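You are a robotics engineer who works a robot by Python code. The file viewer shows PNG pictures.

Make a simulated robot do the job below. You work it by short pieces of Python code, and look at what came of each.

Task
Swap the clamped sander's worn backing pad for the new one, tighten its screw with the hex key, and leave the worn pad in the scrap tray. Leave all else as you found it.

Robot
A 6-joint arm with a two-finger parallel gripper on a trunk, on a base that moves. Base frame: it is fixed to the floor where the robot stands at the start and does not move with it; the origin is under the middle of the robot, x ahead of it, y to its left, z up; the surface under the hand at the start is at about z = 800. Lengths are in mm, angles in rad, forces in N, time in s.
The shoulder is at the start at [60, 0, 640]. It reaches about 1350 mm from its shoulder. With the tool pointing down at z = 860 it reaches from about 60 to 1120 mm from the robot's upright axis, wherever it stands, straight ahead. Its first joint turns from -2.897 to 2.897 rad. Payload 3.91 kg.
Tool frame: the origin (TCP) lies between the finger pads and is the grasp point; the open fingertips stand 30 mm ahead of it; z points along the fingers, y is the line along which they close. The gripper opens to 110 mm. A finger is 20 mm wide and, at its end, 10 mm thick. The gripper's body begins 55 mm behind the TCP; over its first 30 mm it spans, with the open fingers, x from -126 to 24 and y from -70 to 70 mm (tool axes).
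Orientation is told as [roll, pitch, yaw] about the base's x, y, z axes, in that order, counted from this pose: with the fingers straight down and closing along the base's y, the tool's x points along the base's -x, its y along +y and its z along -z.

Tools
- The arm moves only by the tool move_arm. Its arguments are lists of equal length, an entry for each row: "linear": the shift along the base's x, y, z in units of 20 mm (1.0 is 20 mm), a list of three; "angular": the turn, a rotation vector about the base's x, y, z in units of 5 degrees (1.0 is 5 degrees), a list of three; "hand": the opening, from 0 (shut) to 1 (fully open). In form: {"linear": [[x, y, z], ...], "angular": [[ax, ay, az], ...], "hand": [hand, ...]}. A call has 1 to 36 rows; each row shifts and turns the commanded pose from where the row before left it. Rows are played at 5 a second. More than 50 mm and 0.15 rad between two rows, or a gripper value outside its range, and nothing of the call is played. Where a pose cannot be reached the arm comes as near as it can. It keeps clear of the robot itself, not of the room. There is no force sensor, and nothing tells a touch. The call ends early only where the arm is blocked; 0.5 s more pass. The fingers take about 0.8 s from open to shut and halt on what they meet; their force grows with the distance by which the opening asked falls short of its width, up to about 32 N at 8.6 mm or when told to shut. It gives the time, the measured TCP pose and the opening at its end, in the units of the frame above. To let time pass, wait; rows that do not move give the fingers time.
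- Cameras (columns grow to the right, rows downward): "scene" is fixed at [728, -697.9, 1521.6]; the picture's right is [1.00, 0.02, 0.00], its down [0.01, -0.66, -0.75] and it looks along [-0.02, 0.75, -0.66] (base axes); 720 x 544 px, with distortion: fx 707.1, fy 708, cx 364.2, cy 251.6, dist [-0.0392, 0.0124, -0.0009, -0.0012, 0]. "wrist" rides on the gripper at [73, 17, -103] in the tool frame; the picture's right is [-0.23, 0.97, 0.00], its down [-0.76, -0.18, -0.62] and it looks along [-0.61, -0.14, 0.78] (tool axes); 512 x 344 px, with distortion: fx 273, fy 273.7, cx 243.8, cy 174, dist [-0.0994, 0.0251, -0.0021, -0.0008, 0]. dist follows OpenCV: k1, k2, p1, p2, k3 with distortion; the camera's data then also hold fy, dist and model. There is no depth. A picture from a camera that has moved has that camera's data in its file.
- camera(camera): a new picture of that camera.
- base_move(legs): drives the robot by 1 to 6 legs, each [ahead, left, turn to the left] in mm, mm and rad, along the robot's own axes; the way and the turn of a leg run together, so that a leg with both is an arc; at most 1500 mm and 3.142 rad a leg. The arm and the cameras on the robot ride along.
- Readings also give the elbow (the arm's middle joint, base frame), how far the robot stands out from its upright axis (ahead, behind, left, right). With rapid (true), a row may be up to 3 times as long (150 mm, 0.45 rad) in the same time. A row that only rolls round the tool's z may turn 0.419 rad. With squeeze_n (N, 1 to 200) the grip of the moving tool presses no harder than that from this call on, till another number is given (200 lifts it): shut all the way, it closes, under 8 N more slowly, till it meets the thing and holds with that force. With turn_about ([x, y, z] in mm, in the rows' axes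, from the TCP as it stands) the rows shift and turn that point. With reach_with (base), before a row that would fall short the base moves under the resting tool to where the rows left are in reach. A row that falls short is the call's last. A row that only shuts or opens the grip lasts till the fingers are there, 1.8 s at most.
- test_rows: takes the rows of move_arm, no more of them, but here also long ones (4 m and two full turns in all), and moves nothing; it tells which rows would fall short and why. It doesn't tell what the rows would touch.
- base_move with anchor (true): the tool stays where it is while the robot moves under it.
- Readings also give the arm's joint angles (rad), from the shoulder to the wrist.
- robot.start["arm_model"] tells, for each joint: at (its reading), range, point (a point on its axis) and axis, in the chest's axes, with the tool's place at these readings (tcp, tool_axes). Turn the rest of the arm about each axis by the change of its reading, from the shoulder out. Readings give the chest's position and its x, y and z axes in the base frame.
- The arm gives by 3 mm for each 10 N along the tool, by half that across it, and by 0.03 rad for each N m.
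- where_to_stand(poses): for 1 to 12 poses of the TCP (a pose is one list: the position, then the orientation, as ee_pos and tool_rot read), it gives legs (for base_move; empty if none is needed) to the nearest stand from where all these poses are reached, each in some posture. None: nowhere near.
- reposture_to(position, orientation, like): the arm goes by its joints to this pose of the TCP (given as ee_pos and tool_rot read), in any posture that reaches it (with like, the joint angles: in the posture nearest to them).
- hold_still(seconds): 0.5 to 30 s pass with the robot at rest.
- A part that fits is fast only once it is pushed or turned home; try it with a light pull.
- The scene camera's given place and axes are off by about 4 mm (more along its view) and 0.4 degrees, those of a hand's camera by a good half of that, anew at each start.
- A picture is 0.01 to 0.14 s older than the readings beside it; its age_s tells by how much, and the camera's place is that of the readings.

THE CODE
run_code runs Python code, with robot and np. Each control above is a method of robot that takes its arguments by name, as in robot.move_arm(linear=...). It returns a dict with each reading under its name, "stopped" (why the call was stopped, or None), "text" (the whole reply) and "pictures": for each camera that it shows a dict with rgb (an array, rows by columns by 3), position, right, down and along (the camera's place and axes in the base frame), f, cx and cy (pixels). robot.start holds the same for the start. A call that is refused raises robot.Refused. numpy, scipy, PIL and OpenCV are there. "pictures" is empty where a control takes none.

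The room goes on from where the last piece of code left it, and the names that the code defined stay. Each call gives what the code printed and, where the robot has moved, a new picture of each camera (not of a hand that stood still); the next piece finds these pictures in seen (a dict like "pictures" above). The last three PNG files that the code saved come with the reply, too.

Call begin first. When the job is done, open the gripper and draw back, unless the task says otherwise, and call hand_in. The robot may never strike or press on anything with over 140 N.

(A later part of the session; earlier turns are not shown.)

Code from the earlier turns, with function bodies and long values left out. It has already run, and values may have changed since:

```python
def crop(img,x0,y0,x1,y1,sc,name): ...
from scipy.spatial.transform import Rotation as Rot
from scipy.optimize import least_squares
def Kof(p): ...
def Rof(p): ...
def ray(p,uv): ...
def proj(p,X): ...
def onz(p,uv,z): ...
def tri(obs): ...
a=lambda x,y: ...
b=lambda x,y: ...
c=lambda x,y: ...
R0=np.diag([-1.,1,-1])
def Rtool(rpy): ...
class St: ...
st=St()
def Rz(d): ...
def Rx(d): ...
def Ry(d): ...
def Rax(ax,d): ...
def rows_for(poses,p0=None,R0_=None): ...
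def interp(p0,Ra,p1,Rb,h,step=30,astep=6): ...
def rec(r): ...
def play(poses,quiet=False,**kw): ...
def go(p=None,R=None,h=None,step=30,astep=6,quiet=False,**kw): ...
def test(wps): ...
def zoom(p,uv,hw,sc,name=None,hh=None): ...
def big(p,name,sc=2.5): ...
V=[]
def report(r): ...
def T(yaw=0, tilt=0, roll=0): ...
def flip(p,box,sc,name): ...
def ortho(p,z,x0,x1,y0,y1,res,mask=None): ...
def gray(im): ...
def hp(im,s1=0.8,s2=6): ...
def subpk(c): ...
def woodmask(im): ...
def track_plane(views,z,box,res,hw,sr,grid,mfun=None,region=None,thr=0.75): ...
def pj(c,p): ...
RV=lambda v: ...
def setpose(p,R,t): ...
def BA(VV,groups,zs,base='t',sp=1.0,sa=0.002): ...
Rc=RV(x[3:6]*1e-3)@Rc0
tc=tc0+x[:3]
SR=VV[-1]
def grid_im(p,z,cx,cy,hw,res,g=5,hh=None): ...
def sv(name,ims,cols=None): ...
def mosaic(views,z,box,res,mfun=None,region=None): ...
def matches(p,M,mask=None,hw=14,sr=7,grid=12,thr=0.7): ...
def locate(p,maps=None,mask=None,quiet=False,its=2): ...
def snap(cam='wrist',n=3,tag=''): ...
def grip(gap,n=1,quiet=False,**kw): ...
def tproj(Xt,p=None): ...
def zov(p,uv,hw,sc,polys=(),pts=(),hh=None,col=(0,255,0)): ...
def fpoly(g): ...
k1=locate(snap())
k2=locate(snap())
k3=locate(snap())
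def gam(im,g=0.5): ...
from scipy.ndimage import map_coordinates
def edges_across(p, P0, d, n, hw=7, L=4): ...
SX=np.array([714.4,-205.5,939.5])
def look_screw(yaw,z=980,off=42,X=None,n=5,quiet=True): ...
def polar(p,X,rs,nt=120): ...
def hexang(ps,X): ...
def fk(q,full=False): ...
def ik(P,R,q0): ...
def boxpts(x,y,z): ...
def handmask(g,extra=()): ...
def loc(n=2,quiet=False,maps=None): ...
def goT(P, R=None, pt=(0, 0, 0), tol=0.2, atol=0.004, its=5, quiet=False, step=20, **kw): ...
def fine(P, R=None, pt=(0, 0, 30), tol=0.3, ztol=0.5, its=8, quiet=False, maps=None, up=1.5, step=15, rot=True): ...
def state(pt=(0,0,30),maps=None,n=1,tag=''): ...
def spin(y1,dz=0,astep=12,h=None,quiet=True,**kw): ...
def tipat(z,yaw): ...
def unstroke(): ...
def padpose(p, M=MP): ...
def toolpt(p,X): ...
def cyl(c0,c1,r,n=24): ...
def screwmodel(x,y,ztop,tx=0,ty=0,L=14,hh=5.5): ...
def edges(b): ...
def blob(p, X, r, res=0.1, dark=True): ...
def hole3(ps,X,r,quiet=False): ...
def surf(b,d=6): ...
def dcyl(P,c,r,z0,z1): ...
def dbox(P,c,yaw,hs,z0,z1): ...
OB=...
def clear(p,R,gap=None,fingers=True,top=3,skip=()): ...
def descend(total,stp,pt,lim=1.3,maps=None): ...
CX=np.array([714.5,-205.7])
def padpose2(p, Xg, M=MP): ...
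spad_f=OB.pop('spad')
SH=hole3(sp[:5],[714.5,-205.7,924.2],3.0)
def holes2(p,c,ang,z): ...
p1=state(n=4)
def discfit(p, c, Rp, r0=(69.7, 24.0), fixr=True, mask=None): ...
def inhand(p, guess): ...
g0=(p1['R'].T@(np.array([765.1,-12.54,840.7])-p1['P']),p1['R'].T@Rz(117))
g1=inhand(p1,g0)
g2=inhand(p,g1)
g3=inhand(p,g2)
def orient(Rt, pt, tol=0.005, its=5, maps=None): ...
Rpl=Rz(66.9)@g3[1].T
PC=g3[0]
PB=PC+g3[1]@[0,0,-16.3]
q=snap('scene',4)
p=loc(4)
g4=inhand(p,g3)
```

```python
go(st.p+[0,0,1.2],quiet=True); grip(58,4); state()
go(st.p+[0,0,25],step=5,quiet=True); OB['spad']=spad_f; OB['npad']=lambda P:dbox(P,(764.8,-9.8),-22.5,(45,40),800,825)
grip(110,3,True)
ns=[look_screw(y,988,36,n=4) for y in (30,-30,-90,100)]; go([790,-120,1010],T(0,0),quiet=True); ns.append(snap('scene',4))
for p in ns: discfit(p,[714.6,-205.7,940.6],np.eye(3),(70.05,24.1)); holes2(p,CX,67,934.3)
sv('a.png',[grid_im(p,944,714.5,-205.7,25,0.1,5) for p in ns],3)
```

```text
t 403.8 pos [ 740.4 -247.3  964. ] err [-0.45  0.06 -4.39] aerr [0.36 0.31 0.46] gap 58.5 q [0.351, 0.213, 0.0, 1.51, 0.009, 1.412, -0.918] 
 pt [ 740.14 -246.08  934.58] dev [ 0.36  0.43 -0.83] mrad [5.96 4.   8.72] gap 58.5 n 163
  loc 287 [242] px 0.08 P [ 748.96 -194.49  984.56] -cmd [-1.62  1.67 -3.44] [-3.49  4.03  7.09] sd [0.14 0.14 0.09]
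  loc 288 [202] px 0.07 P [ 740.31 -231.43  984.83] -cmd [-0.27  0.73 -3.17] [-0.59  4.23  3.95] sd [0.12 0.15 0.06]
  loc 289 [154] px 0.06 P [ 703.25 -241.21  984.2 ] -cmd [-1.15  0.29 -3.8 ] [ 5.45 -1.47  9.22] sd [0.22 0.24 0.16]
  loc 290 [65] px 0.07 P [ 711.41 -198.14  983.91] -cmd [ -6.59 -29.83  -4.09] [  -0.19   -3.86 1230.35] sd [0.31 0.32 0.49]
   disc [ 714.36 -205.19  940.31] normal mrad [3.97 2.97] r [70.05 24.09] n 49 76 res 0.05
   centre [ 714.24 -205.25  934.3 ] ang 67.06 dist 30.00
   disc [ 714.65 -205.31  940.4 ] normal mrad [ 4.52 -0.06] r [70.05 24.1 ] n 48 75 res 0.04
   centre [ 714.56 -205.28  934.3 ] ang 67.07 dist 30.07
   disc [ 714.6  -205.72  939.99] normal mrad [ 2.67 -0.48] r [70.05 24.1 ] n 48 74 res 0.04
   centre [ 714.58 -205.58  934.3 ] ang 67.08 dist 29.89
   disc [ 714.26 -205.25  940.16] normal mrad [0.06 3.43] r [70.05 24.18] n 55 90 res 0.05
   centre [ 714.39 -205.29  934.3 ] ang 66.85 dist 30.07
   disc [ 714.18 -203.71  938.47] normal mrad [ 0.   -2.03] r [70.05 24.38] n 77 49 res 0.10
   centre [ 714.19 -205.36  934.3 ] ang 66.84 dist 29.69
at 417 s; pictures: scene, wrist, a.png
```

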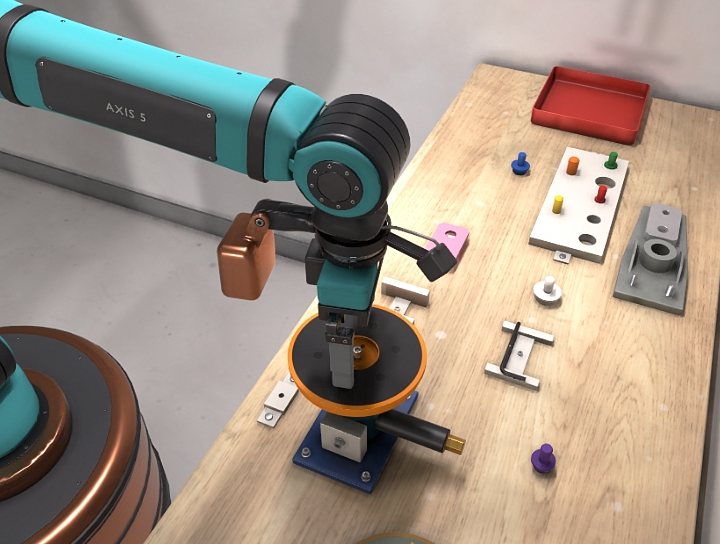

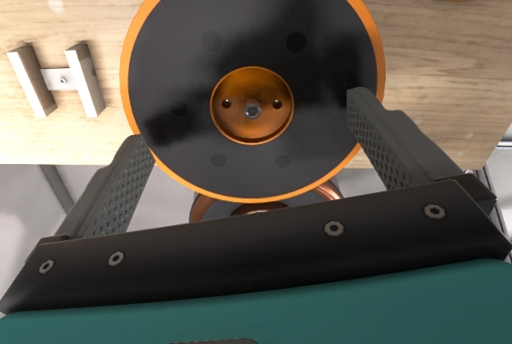

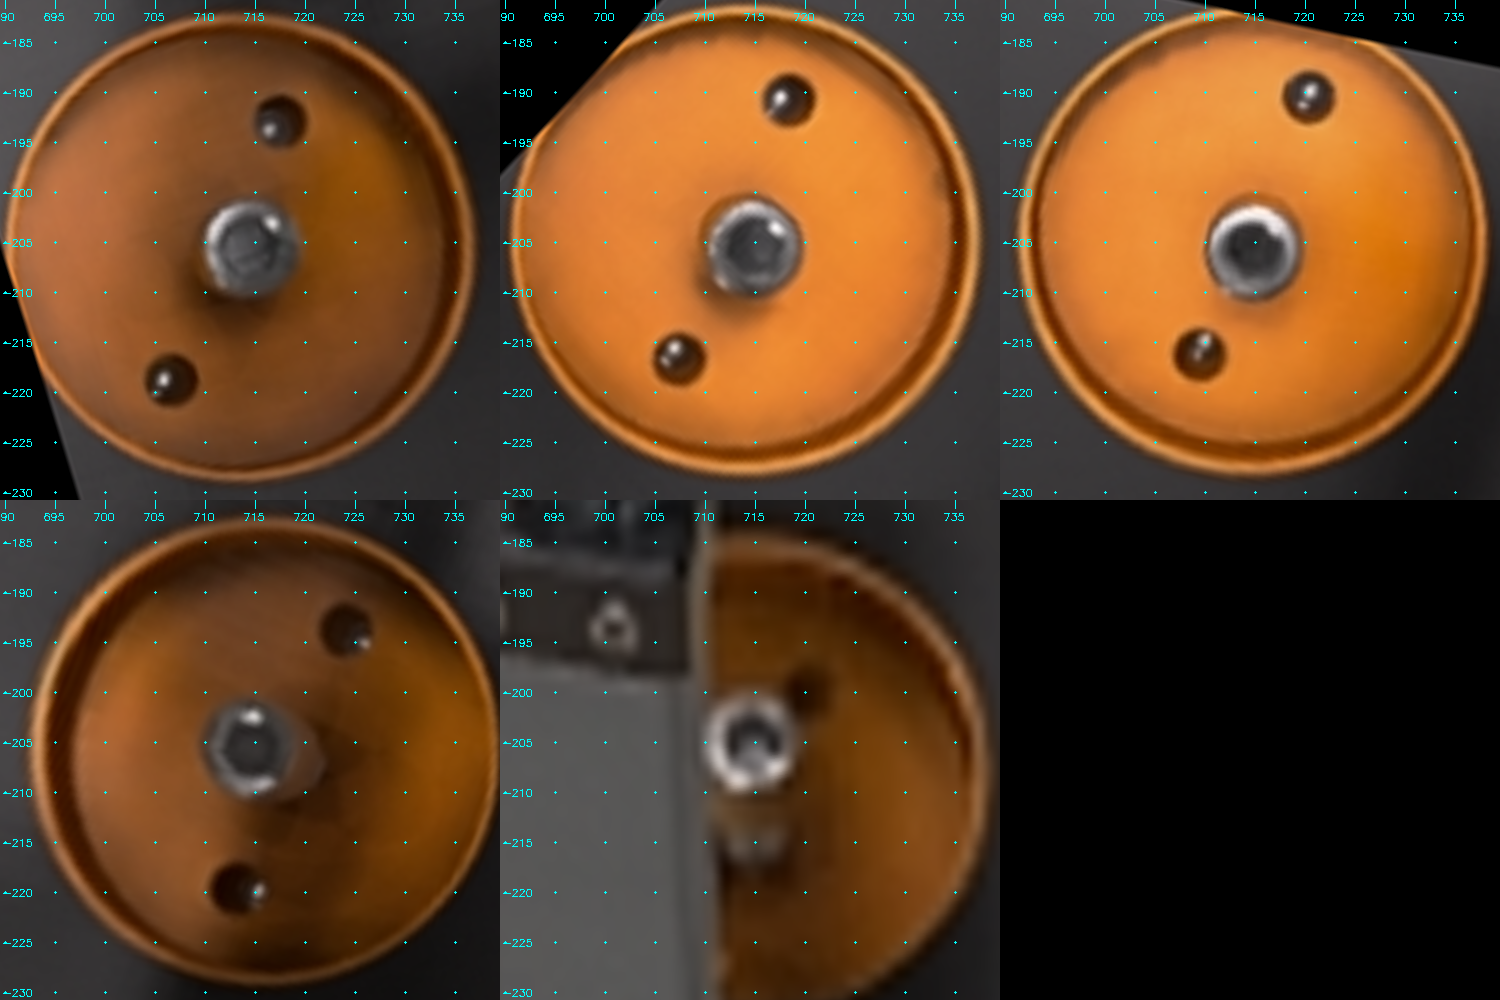

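```python
print(st.last['text']); print(st.p,st.mp)
def play(poses,quiet=False,**kw):
    r=None
    for i in range(0,len(poses),36):
        ch=poses[i:i+36]; L,A,H=rows_for(ch)
        r=robot.move_arm(linear=L,angular=A,hand=H,**kw)
        st.p=ch[-1][0].copy(); st.R=ch[-1][1].copy(); st.h=ch[-1][2]
        rec(r)
        short='short' in r['text']
        if r['stopped'] or short or np.linalg.norm(st.mp-st.p)>15 or Rot.from_matrix(st.mR@st.R.T).magnitude()>0.12:
            report(r); print(r['text']); raise RuntimeError('stopped or short')
    if not quiet: report(r)
    return r
r=robot.move_arm(linear=[[0,0,0.5]],angular=[[0,0,1]],hand=[1]); rec(r); print(r['text'])
```

```text
time_s: 417.4
ee_pos: [711.1, -200.2, 984.0]
tool_rot: [-0.011, -0.002, 2.978]
finger_gap: 109.4
joint angles: [0.3, 0.141, 0.0, 1.564, 0.01, 1.435, 3.005]
elbow: [183.2, -37.1, 1221.8]
out of reach, approached as far as the arm can: row 1 (row 1: joint 6 at its end (1 is at the shoulder); short by 5.0 mm and 0.105 rad)
joints allow a turn about the tool's z of: [0.0, -5.934]
robot x, y, heading: [-2.6, 1.2, -0.001]
stands out: [809.0, 305.0, 305.0, 305.0]
chest position: [62.2, -0.7, 638.6]
chest axes: [[1.0, 0.0, -0.0036], [0.0, 1.0, 0.0009], [0.0036, -0.0009, 1.0]]
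[ 790. -120. 1010.] [ 711.1 -200.2  984. ]
time_s: 418.0
ee_pos: [711.3, -200.6, 994.8]
tool_rot: [-0.005, 0.0, 3.057]
finger_gap: 109.4
joint angles: [0.3, 0.141, 0.0, 1.545, 0.005, 1.456, 2.927]
elbow: [183.2, -37.1, 1221.8]
joints allow a turn about the tool's z of: [0.0, -5.934]
robot x, y, heading: [-2.6, 1.2, -0.001]
stands out: [811.0, 305.0, 305.0, 305.0]
chest position: [62.2, -0.6, 638.6]
chest axes: [[1.0, 0.0, -0.0036], [0.0, 1.0, 0.0008], [0.0036, -0.0008, 1.0]]
at 418 s; pictures: scene, wrist
```

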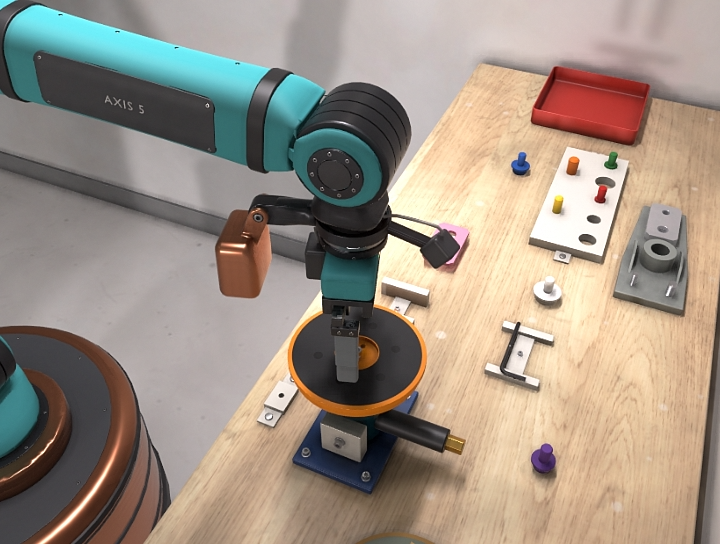

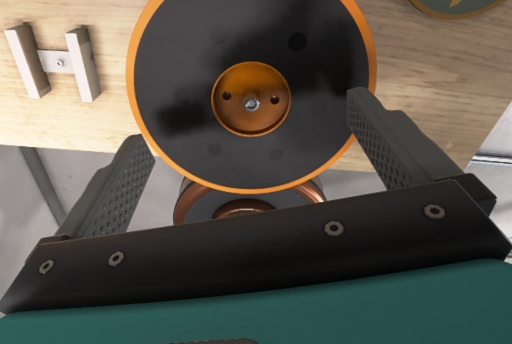

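```python
p=loc(2); st.p=p['P'].copy(); st.R=p['R'].copy(); st.off=np.zeros(3)
go([714,-205,1000],T(-150,0),astep=10,quiet=True); st.yaw=-150; grip(15,3,True); spin(140,astep=20)
import io,contextlib
def hush(f,*a,**k):
    with contextlib.redirect_stdout(io.StringIO()): return f(*a,**k)
DC=np.array([714.5,-205.45,940.35])
def relpad(p):
    # correct the located pose so the pad's face lands on its known place
    c,Rp,_=hush(discfit,p,DC,np.eye(3),(70.05,24.12)); return c-DC
p=loc(2); st.off=p['P']-st.p; print(relpad(p))
fine(tipat(947,140),T(140,0),tol=0.6,ztol=1)
p=fine(tipat(939.6,140),T(140,0),tol=0.4,ztol=0.4); print(relpad(p))
grip(0,4); 
def tipz():
    p=loc(2,True); return p['P'][2]-30-relpad(p)[2]
a_=tipz(); go(st.p-[0,0,1.5],quiet=True); b_=tipz()
spin(-150,dz=-0.7); c_=tipz()
go(st.p+[0,0,3.2],quiet=True); d_=tipz(); print('grip %.2f pressed %.2f turned %.2f pulled %.2f'%(a_,b_,c_,d_))
sv('a.png',gam(zoom(st.W,(244,130),40,8),0.7))
```

```text
loc 292 [62] px 0.06 P [ 711.21 -199.6   994.84] -cmd [-78.79 -79.6  -15.16] [  -0.28   -8.98 3056.58] sd [0.27 0.34 0.17]
  loc 293 [201] px 0.06 P [ 714.29 -203.87 1001.41] -cmd [0.29 1.13 1.41] [ 6.86 -5.63  2.8 ] sd [0.25 0.17 0.06]
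[-0.33  0.14 -0.03]
  fine 0 err [0.35 0.33 0.17] mrad [ 4.93 -4.27 -0.67] n 202 off [0.64 1.46 1.58]
  fine 7 err [-0.06  0.49 -0.43] mrad [ 4.72 -3.87 -0.81] n 149 off [0.83 2.01 0.33]
[-0.27  0.21  0.11]
t 433.8 pos [ 714.3 -205.6  968.2] err [ 0.49  1.39 -0.64] aerr [ 0.29 -0.1   0.37] gap 8.2 q [0.307, 0.148, 0.0, 1.583, 0.005, 1.405, -2.758] 
grip 939.12 pressed 939.10 turned 938.29 pulled 938.28
at 440 s; pictures: scene, wrist, a.png
```

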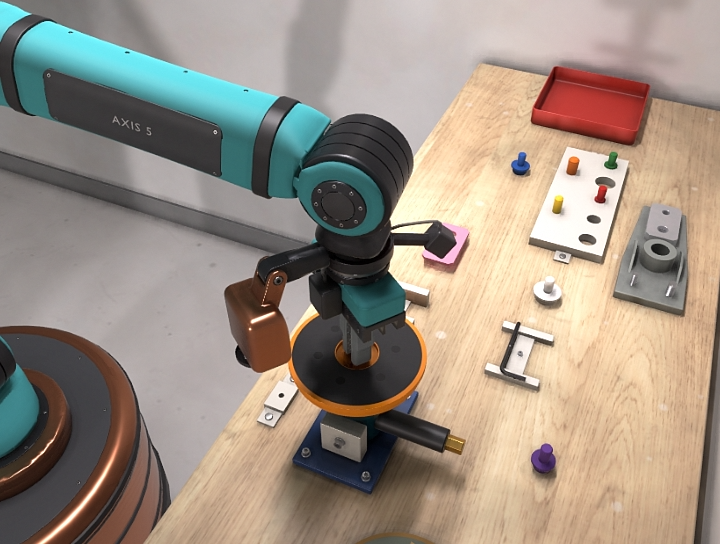

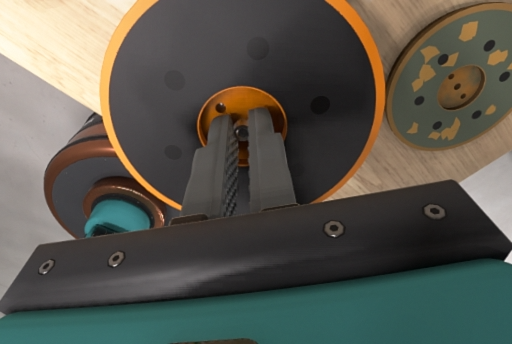

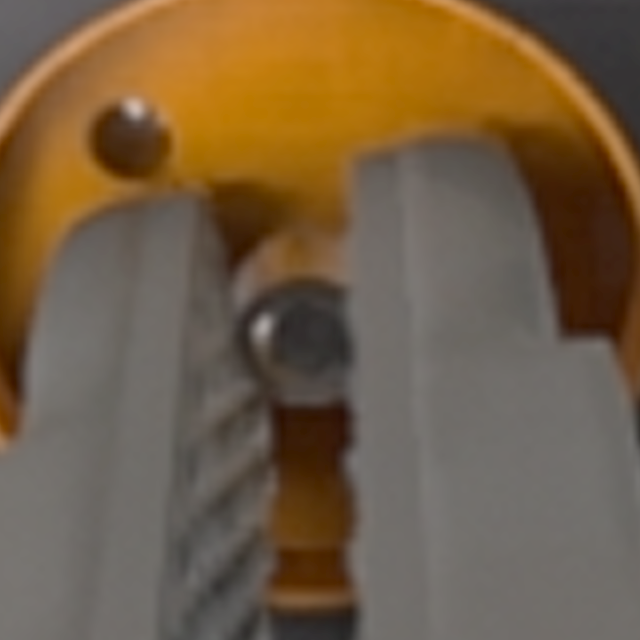

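```python
go(st.p-[0,0,1.7],quiet=True); st.depth=0.82
def instroke(deg=290):
    grip(15,3,True); spin(140,astep=20)
    fine(tipat(939.9-st.depth,140),T(140,0),tol=0.5,ztol=0.5,its=5,quiet=True)
    grip(0,4,True); a_=tipz()
    spin(140-deg,dz=-deg/360); c_=tipz(); st.depth+=deg/360
    print('grip %.2f sank %.2f'%(a_,a_-c_),'yaw dev mrad %.1f'%(Rot.from_matrix(st.TR@st.R.T).as_rotvec()[2]*1e3),'turns %.2f'%st.depth,'gap',st.last['finger_gap'])
for k in range(3): instroke()
grip(15,3,True); go(st.p+[0,0,25],step=6,quiet=True); spin(-60,astep=15)
hv=[look_screw(-60,980,42,n=4),look_screw(0,980,42,n=4)]
go([690,-205,1000],T(0,0),quiet=True); grip(110,3,True); go([680,-205,985],T(0,35),quiet=True); hv.append(loc(4))
go([640,-100,1030],T(0,10),quiet=True); hv.append(snap('scene',5))
sv('a.png',[grid_im(p,941,714.5,-205.6,12,0.04,2) for p in hv],2)
```

```text
grip 939.73 sank 0.71 yaw dev mrad 1.5 turns 1.63 gap 8.4
grip 937.46 sank 0.53 yaw dev mrad 7.0 turns 2.43 gap 8.5
grip 937.24 sank 0.70 yaw dev mrad -2.3 turns 3.24 gap 8.8
  loc 324 [269] px 0.07 P [ 727.22 -247.54  982.31] -cmd [ 0.48 -0.67  2.31] [3.61 4.87 0.19] sd [0.14 0.15 0.05]
  loc 325 [67] px 0.05 P [ 758.11 -214.9   984.52] -cmd [1.71 0.6  4.52] [-0.58  5.95  0.01] sd [0.31 0.34 0.33]
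  loc 326 [196] px 0.13 P [ 680.11 -204.72  988.09] -cmd [0.11 0.28 3.09] [-2.74  5.    0.88] sd [0.25 0.25 0.26]
at 497 s; pictures: scene, wrist, a.png
```

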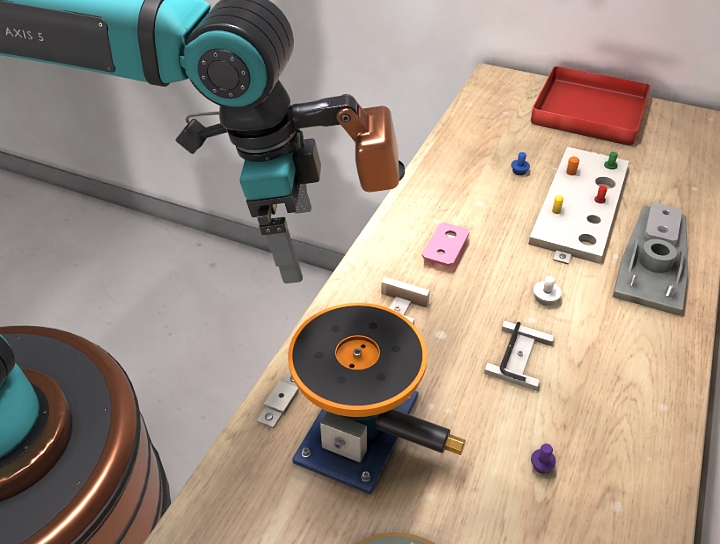

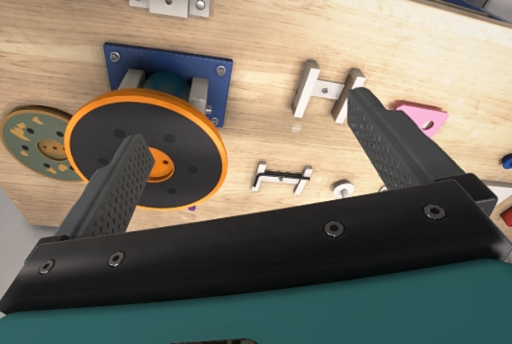

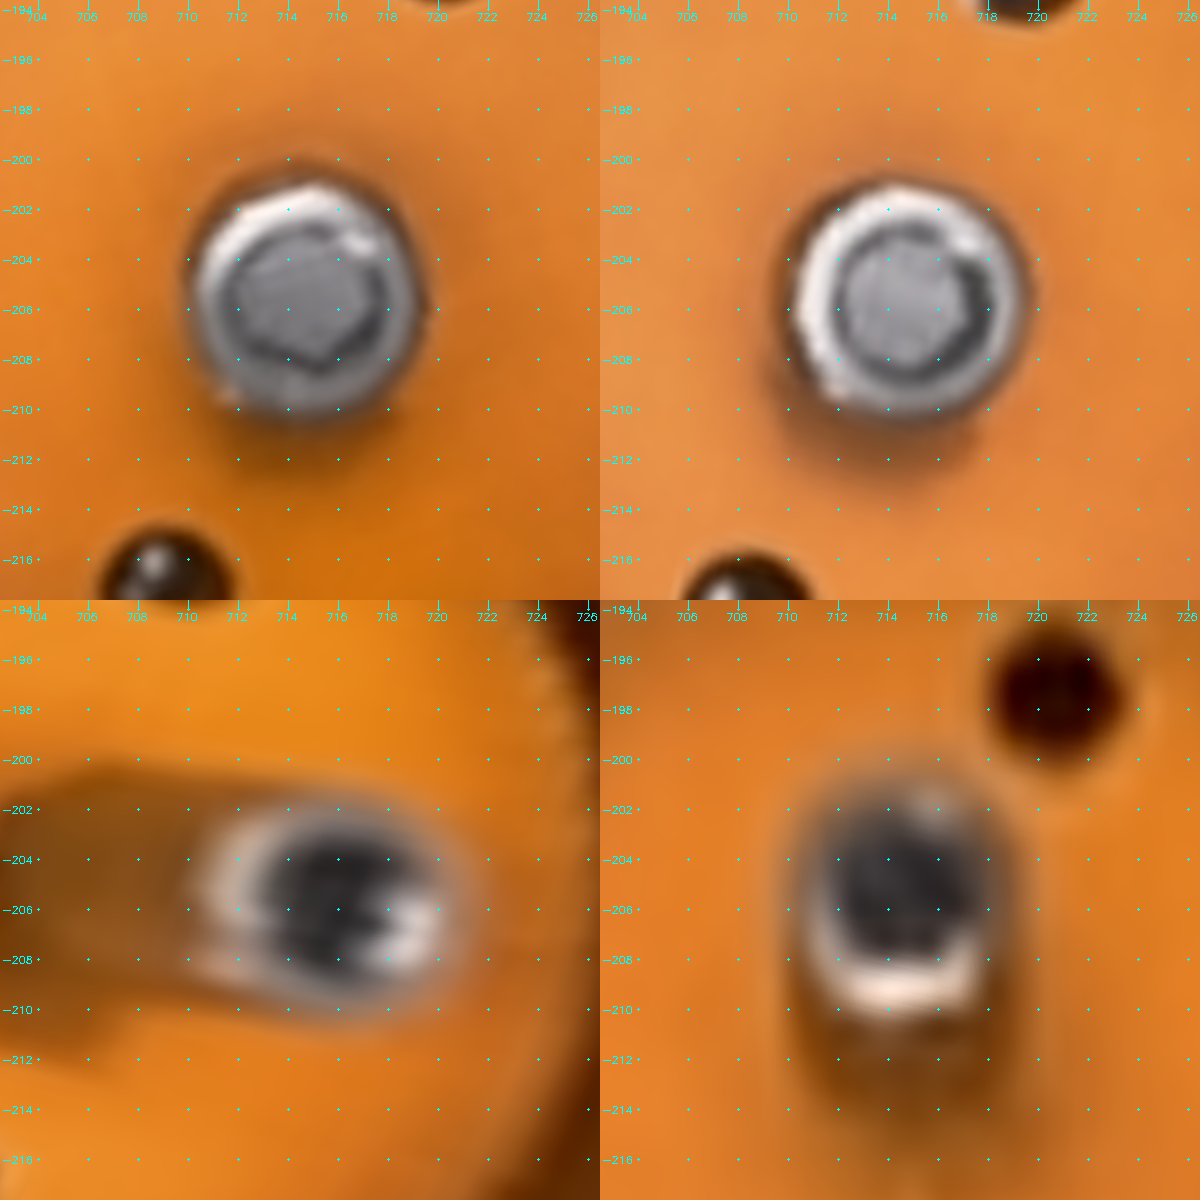

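```python
grip(15,2,True); go([714,-205,995],T(0,0),quiet=True); st.yaw=0; p=loc(1); st.off=p['P']-st.p
spin(140,astep=20); fine(tipat(946,140),T(140,0),tol=0.8,ztol=1); instroke()
grip(15,3,True); go(st.p+[0,0,30],step=6,quiet=True); spin(0,astep=15); grip(110,3,True)
go([640,-170,1030],T(-15,15),quiet=True); h13=loc(4)
go([600,-160,980],T(-15,35),quiet=True); h12=loc(4)
go([590,-100,1050],T(0,10),quiet=True); hsn=snap('scene',5)
print(relpad(h13),relpad(h12))
sv('a.png',[grid_im(p,940,714.5,-205.6,12,0.05,2) for p in (V[13],V[12],SR,h13,h12,hsn)],3)
```

```text
loc 328 [205] px 0.07 P [ 714.11 -205.28  998.36] -cmd [ 0.11 -0.28  3.36] [ 2.71 -1.14 -0.76] sd [0.19 0.17 0.12]
  fine 0 err [ 0.44  0.57 -0.55] mrad [ 5.19  3.81 -2.21] n 179 off [0.56 0.28 2.8 ]
grip 935.79 sank 0.64 yaw dev mrad 0.3 turns 4.04 gap 9.0
  loc 335 [494] px 0.11 P [ 640.3  -169.61 1034.33] -cmd [0.3  0.39 4.33] [-1.76  2.21 -1.44] sd [0.09 0.14 0.09]
  loc 336 [377] px 0.12 P [ 600.05 -159.11  984.18] -cmd [0.05 0.89 4.18] [-0.7   1.98 -0.37] sd [0.12 0.15 0.13]
[ 1.11 -0.32 -0.37] [ 1.74 -0.71 -0.52]
at 524 s; pictures: scene, wrist, a.png
```

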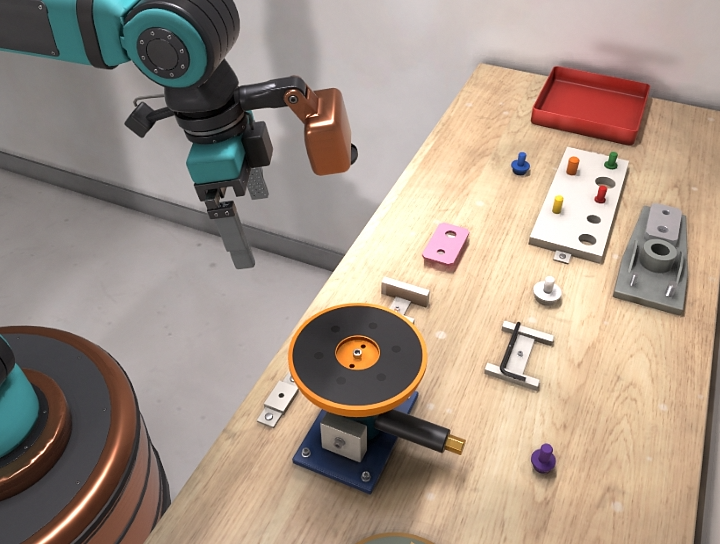

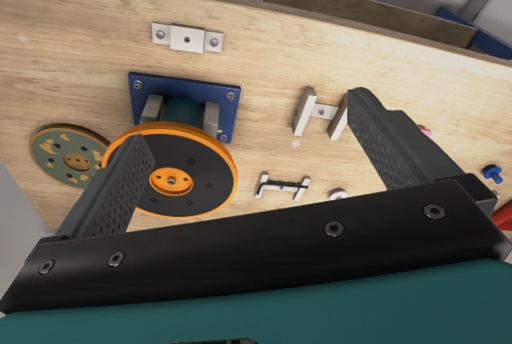

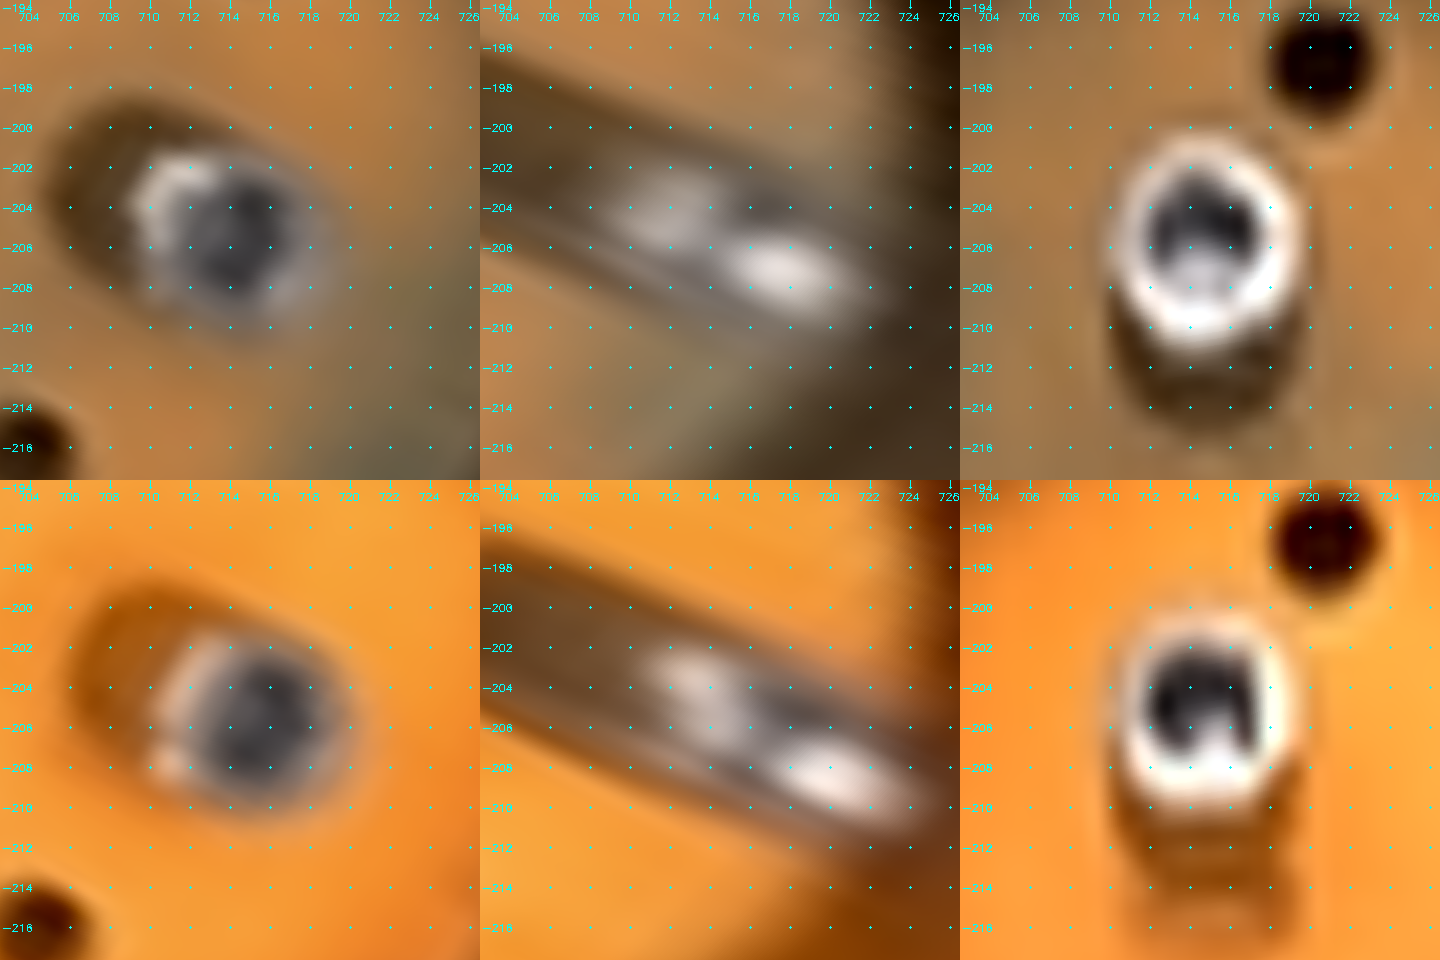

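```python
grip(15,2,True); go([714,-205,1000],T(0,0),quiet=True); st.yaw=0; p=loc(1); st.off=p['P']-st.p
spin(140,astep=20); fine(tipat(946,140),T(140,0),tol=0.8,ztol=1); instroke(150)
grip(15,3,True); go(st.p+[0,0,20],step=6,quiet=True)
hv=[look_screw(0,977,42,n=4),look_screw(-30,977,42,n=4),look_screw(-60,977,42,n=4),look_screw(-60,977,50,n=4),look_screw(30,977,45,n=4),look_screw(0,977,50,n=4)]
sv('a.png',[grid_im(p,940.5,714.5,-205.6,7,0.028,2) for p in hv],3)
```

```text
loc 338 [220] px 0.07 P [ 716.52 -204.65 1005.51] -cmd [2.52 0.35 5.51] [3.41 2.43 3.33] sd [0.19 0.17 0.12]
  fine 2 err [ 0.33 -0.17  0.82] mrad [ 5.95 -3.7  -1.  ] n 168 off [1.73 0.61 4.56]
grip 935.24 sank 0.36 yaw dev mrad -0.8 turns 4.46 gap 8.6
  loc 349 [66] px 0.06 P [ 758.52 -215.25  981.05] -cmd [2.12 0.25 4.05] [3.23 3.76 4.26] sd [0.3  0.34 0.3 ]
  loc 350 [139] px 0.09 P [ 747.75 -234.    981.35] -cmd [1.98 1.16 4.35] [-0.21  6.3  -2.74] sd [0.14 0.23 0.06]
  loc 351 [262] px 0.06 P [ 728.52 -245.97  980.56] -cmd [1.78 0.9  3.56] [ 5.39  0.67 -3.89] sd [0.13 0.15 0.06]
  loc 352 [277] px 0.06 P [ 731.83 -253.17  981.05] -cmd [1.09 0.63 4.05] [ 6.94  2.26 -2.03] sd [0.13 0.15 0.05]
  loc 353 [194] px 0.07 P [ 759.96 -190.97  981.02] -cmd [1.59 0.7  4.02] [-1.01 -2.6   5.18] sd [0.15 0.2  0.1 ]
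  loc 354 [77] px 0.06 P [ 765.48 -215.14  981.44] -cmd [1.08 0.36 4.44] [-0.13  2.42 -2.23] sd [0.28 0.28 0.27]
at 553 s; pictures: scene, wrist, a.png
```

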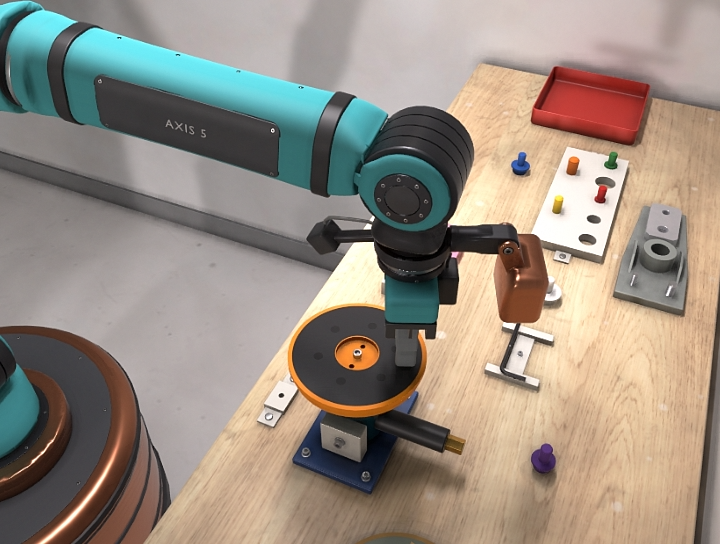

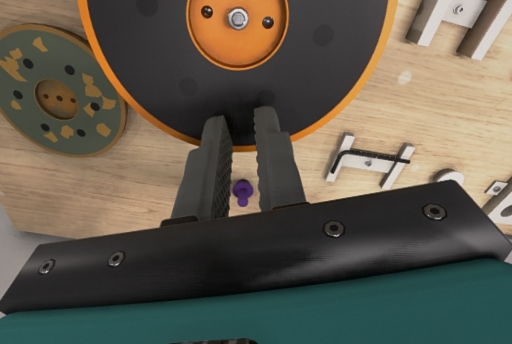

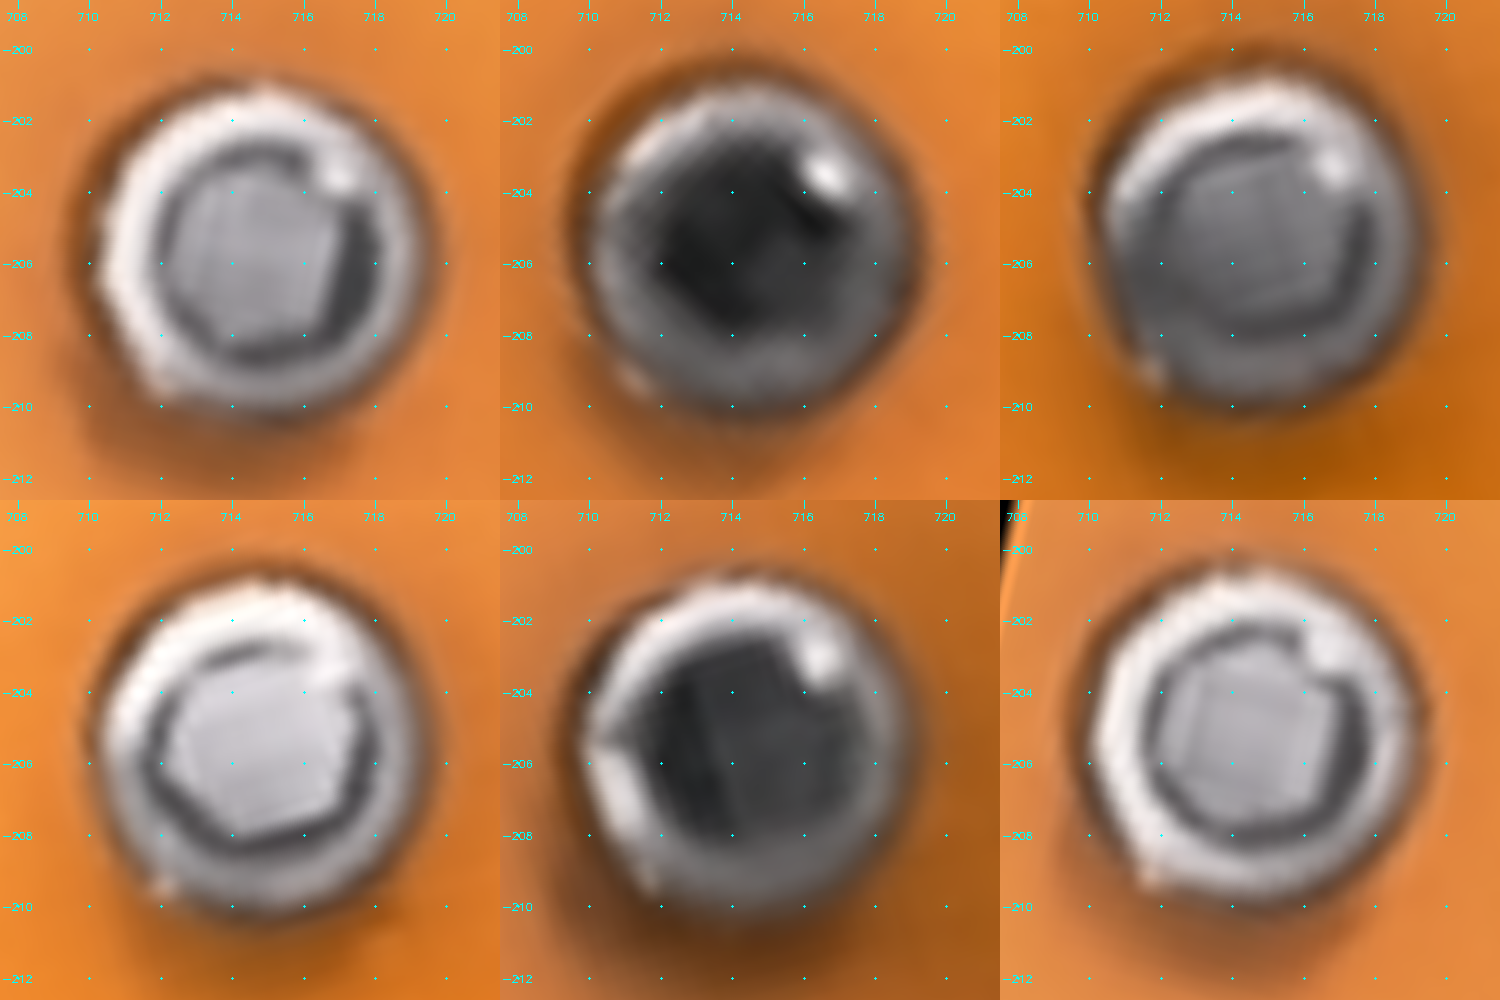

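```python
grip(110,2,True); go([790,-100,1010],T(-22,0),quiet=True); go([790,-20,900],T(-22,0),quiet=True); r1=loc(3)
go([770,10,905],T(68,0),quiet=True); r2=loc(3); go([800,0,1010],T(0,0),quiet=True); 
sv('a.png',[grid_im(p,824.4,765,-10,60,0.24,10) for p in (r1,r2,hsn)],3)
# key model: origin at the corner of the leg axes; axes (s,a,n)
RH=5/np.sqrt(3)
def keysec(La,Ls,Rb=8.):
    hx=np.array([(np.cos(t),np.sin(t)) for t in np.radians(np.arange(0,360,60))])*RH; S=[]
    for a_ in np.linspace(La,Rb,29): S.append(np.c_[hx[:,0],np.full(6,a_),hx[:,1]])
    for t in np.radians(np.arange(15,90,15)):
        c_=np.array([Rb-Rb*np.cos(t),Rb-Rb*np.sin(t),0]); e=np.array([np.cos(t),np.sin(t),0]); S.append(c_+hx[:,:1]*e+hx[:,1:]*[0,0,1])
    for s_ in np.linspace(Rb,Ls,13): S.append(np.c_[np.full(6,s_),hx[:,0],hx[:,1]])
    return np.array(S)
def keyov(p,o,M,La,Ls,box=None):
    S=keysec(La,Ls)@M.T+o; U=proj(p,S.reshape(-1,3)).reshape(-1,6,2)
    return [U[:,k] for k in range(6)]+[U[0][[0,1,2,3,4,5,0]],U[-1][[0,1,2,3,4,5,0]]]
a0=np.array([np.cos(np.radians(67.7)),np.sin(np.radians(67.7)),0]); s0=np.array([a0[1],-a0[0],0]); up=np.array([0,0,1.])
KM=np.c_[s0,a0,up]; KO=np.array([894.6,-124.2,814.1])
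sv('b.png',[zov(dict(rgb=gam(p['rgb'],0.7)),proj(p,KO+a0*aa+s0*10),hw,350/hw,keyov(p,KO,KM,91,33)) for p,aa,hw in ((k1,10,40),(k1,80,40),(k2,5,40),(SR,40,45))],2)
```

```text
loc 355 [143] px 0.08 P [791.14 -21.8  904.23] -cmd [ 1.14 -1.8   4.23] [-2.45  6.16  2.41] sd [0.12 0.12 0.1 ]
  loc 356 [122] px 0.10 P [770.97   9.74 910.48] -cmd [ 0.97 -0.26  5.48] [-4.56 -0.45  2.8 ] sd [0.09 0.16 0.1 ]
at 564 s; pictures: scene, wrist, a.png, b.png
```

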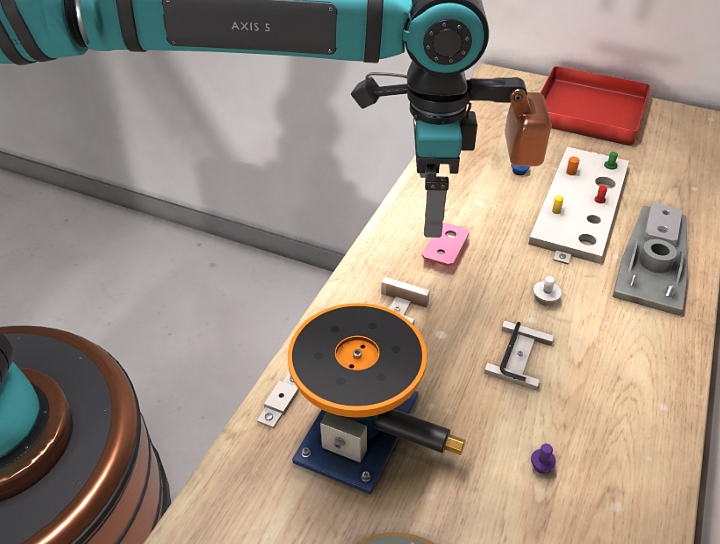

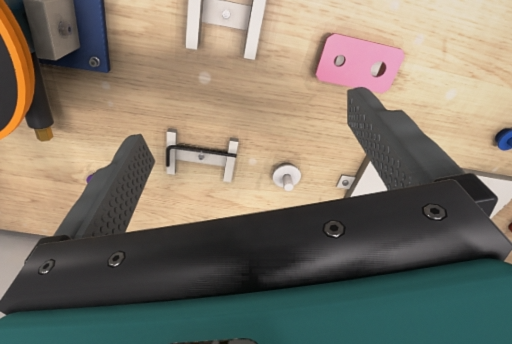

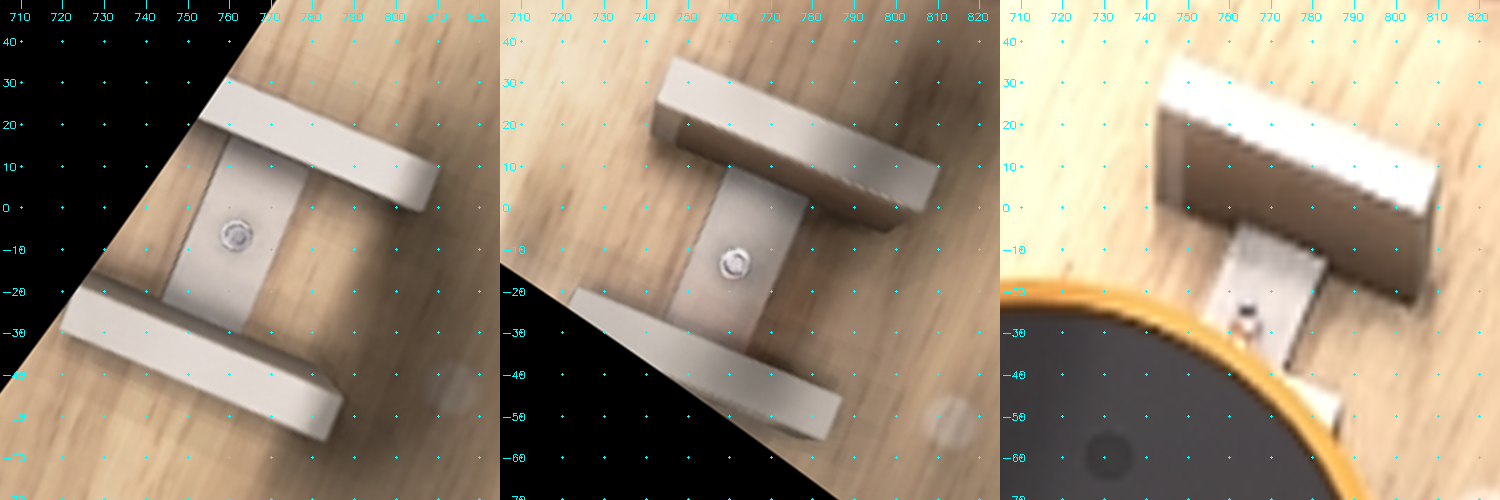

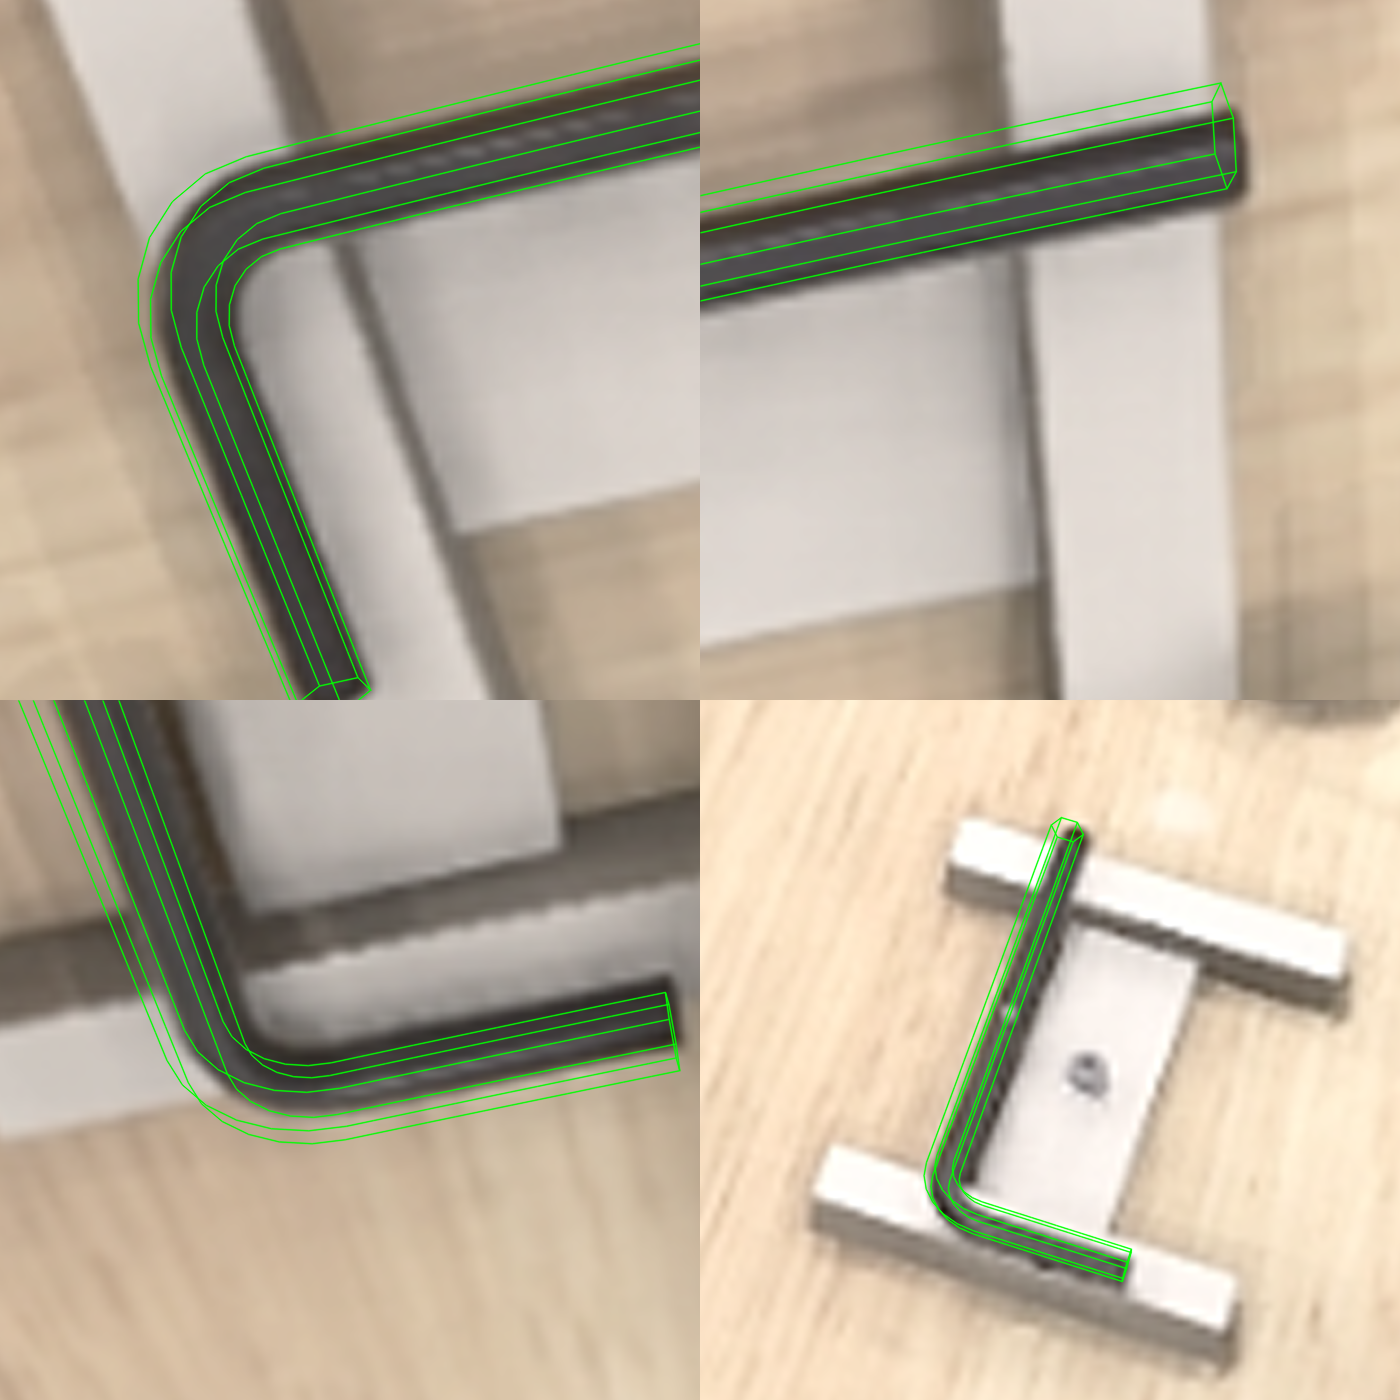

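```python
HXU=np.array([(np.cos(t),np.sin(t)) for t in np.radians(np.arange(0,360,60))])*2/np.sqrt(3)/2
def keypts(spec,La,Ls,AF):
    # spec rows: kind (0 long,1 short,2 long end,3 short end), param t, vertex (may be fractional)
    out=[]
    for k,t,v in spec:
        i=int(v); h=(HXU[i%6]*(1-(v-i))+HXU[(i+1)%6]*(v-i))*AF
        out.append([(h[0],t,h[1]),(t,h[0],h[1]),(h[0],La,h[1]),(Ls,h[0],h[1])][int(k)])
    return np.array(out)
def keyfit(views,o,M,dims,free=(0,1,2,3,4,5),vis=None,its=4,sw=(2.0,1.2,0.8,0.6),show=None,bright=False):
    # views: pictures with pose in the frame of (o,M); vis(p_index,pts)->bool mask
    o=np.array(o,float); M=M.copy(); dims=np.array(dims,float)
    for it in range(its):
        OBS=[]
        for vi,p in enumerate(views):
            g=gray(p['rgb']); g=(g/255)**2.2; spec=[];nr=[]
            mmpx=np.linalg.norm(o-p['position'])/p['f']
            def UV(sp): return proj(p,keypts(sp,*dims)@M.T+o)
            for k,ts in ((0,np.arange(10,dims[0]-2,2.5)),(1,np.arange(10,dims[1]-1.5,1.5))):
                for t in ts:
                    U=UV([(k,t,v) for v in range(6)]); d=UV([(k,t+1,0)])[0]-U[0]; d/=np.linalg.norm(d); n=np.array([-d[1],d[0]])
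                    for sg in (1,-1): spec.append((k,t,int(np.argmax(U@n*sg)))); nr.append(n*sg)
            for k in (2,3):
                U=UV([(k,0,v) for v in range(6)]); d=U[0]-UV([(k-2,dims[k-2]-3,0)])[0]; d/=np.linalg.norm(d)
                for v in range(6):
                    e=U[(v+1)%6]-U[v]; n=np.array([e[1],-e[0]])/(np.linalg.norm(e)+1e-9); n*=np.sign(n@((U[v]+U[(v+1)%6])/2-U.mean(0)))
                    if n@d>0.6 and np.linalg.norm(e)>1.2:
                        for f_ in (0.35,0.65): spec.append((k,0,v+f_)); nr.append(n)
            spec=np.array(spec,float); nr=np.array(nr); U=UV(spec); K=keypts(spec,*dims); ok=np.ones(len(U),bool) if vis is None else vis(vi,K)
            w=max(sw[min(it,len(sw)-1)]/mmpx,1.2); ts=np.arange(-w,w+.01,0.1); keep=[];E=[]
            for j in np.where(ok)[0]:
                if U[j].min()<w+3 or U[j,0]>g.shape[1]-w-4 or U[j,1]>g.shape[0]-w-4: continue
                q=U[j]+ts[:,None]*nr[j]; pr=map_coordinates(g,[q[:,1],q[:,0]],order=1); pr=np.convolve(np.pad(pr,4,'edge'),np.ones(9)/9,'valid'); gr=np.gradient(pr); m=np.argmax(gr)
                if 0<m<len(ts)-1 and gr[m]>0.002 and pr[max(m-12,0)]<0.1: keep.append(j); E.append(q[m])
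            if keep: OBS.append((p,spec[keep],nr[keep],np.array(E)))
        def unpack(v):
            x_=np.zeros(9); x_[list(free)]=v; return o+x_[:3],RV(x_[3:6]*0.02)@M,dims+x_[6:]
        def f(v):
            o2,M2,d2=unpack(v); return np.concatenate([((proj(p,keypts(sp,*d2)@M2.T+o2)-E)*n).sum(1) for p,sp,n,E in OBS]+[v*0.05])
        r=least_squares(f,np.zeros(len(free)),loss='cauchy',f_scale=0.3); o,M,dims=unpack(r.x)
    print('   key o',o,'dims',dims,'n',[len(x_[1]) for x_ in OBS],'res %.2f'%np.median(abs(r.fun)),'s',M[:,0].round(3).tolist(),'a',M[:,1].round(3).tolist())
    return o,M,dims
def vis0(vi,K): return ~((K[:,1]>9)&(K[:,1]<78)&(K[:,0]>0)&(K[:,0]<4)) if vi in (1,2,5) else np.ones(len(K),bool)
KO,KM,KD=keyfit([k1,k2,k3,V[3],V[2],SR],KO+[0.5,0.3,-1],KM,(91,33,4.8),free=range(9),vis=vis0,its=5)
RH=KD[2]/np.sqrt(3)
sv('b.png',[zov(dict(rgb=gam(p['rgb'],0.7)),proj(p,KO+a0*aa+s0*12),hw,350/hw,keyov(p,KO,KM,*KD[:2])) for p,aa,hw in ((k1,10,45),(k1,80,40),(k2,5,40),(SR,40,45))],2)
```

```text
key o [ 895.39 -124.34  811.92] dims [92.25 33.17  4.97] n [106, 57, 42, 105, 105, 71] res 0.20 s [0.921, -0.39, 0.002] a [0.39, 0.921, -0.002]
at 564 s; pictures: b.png
```

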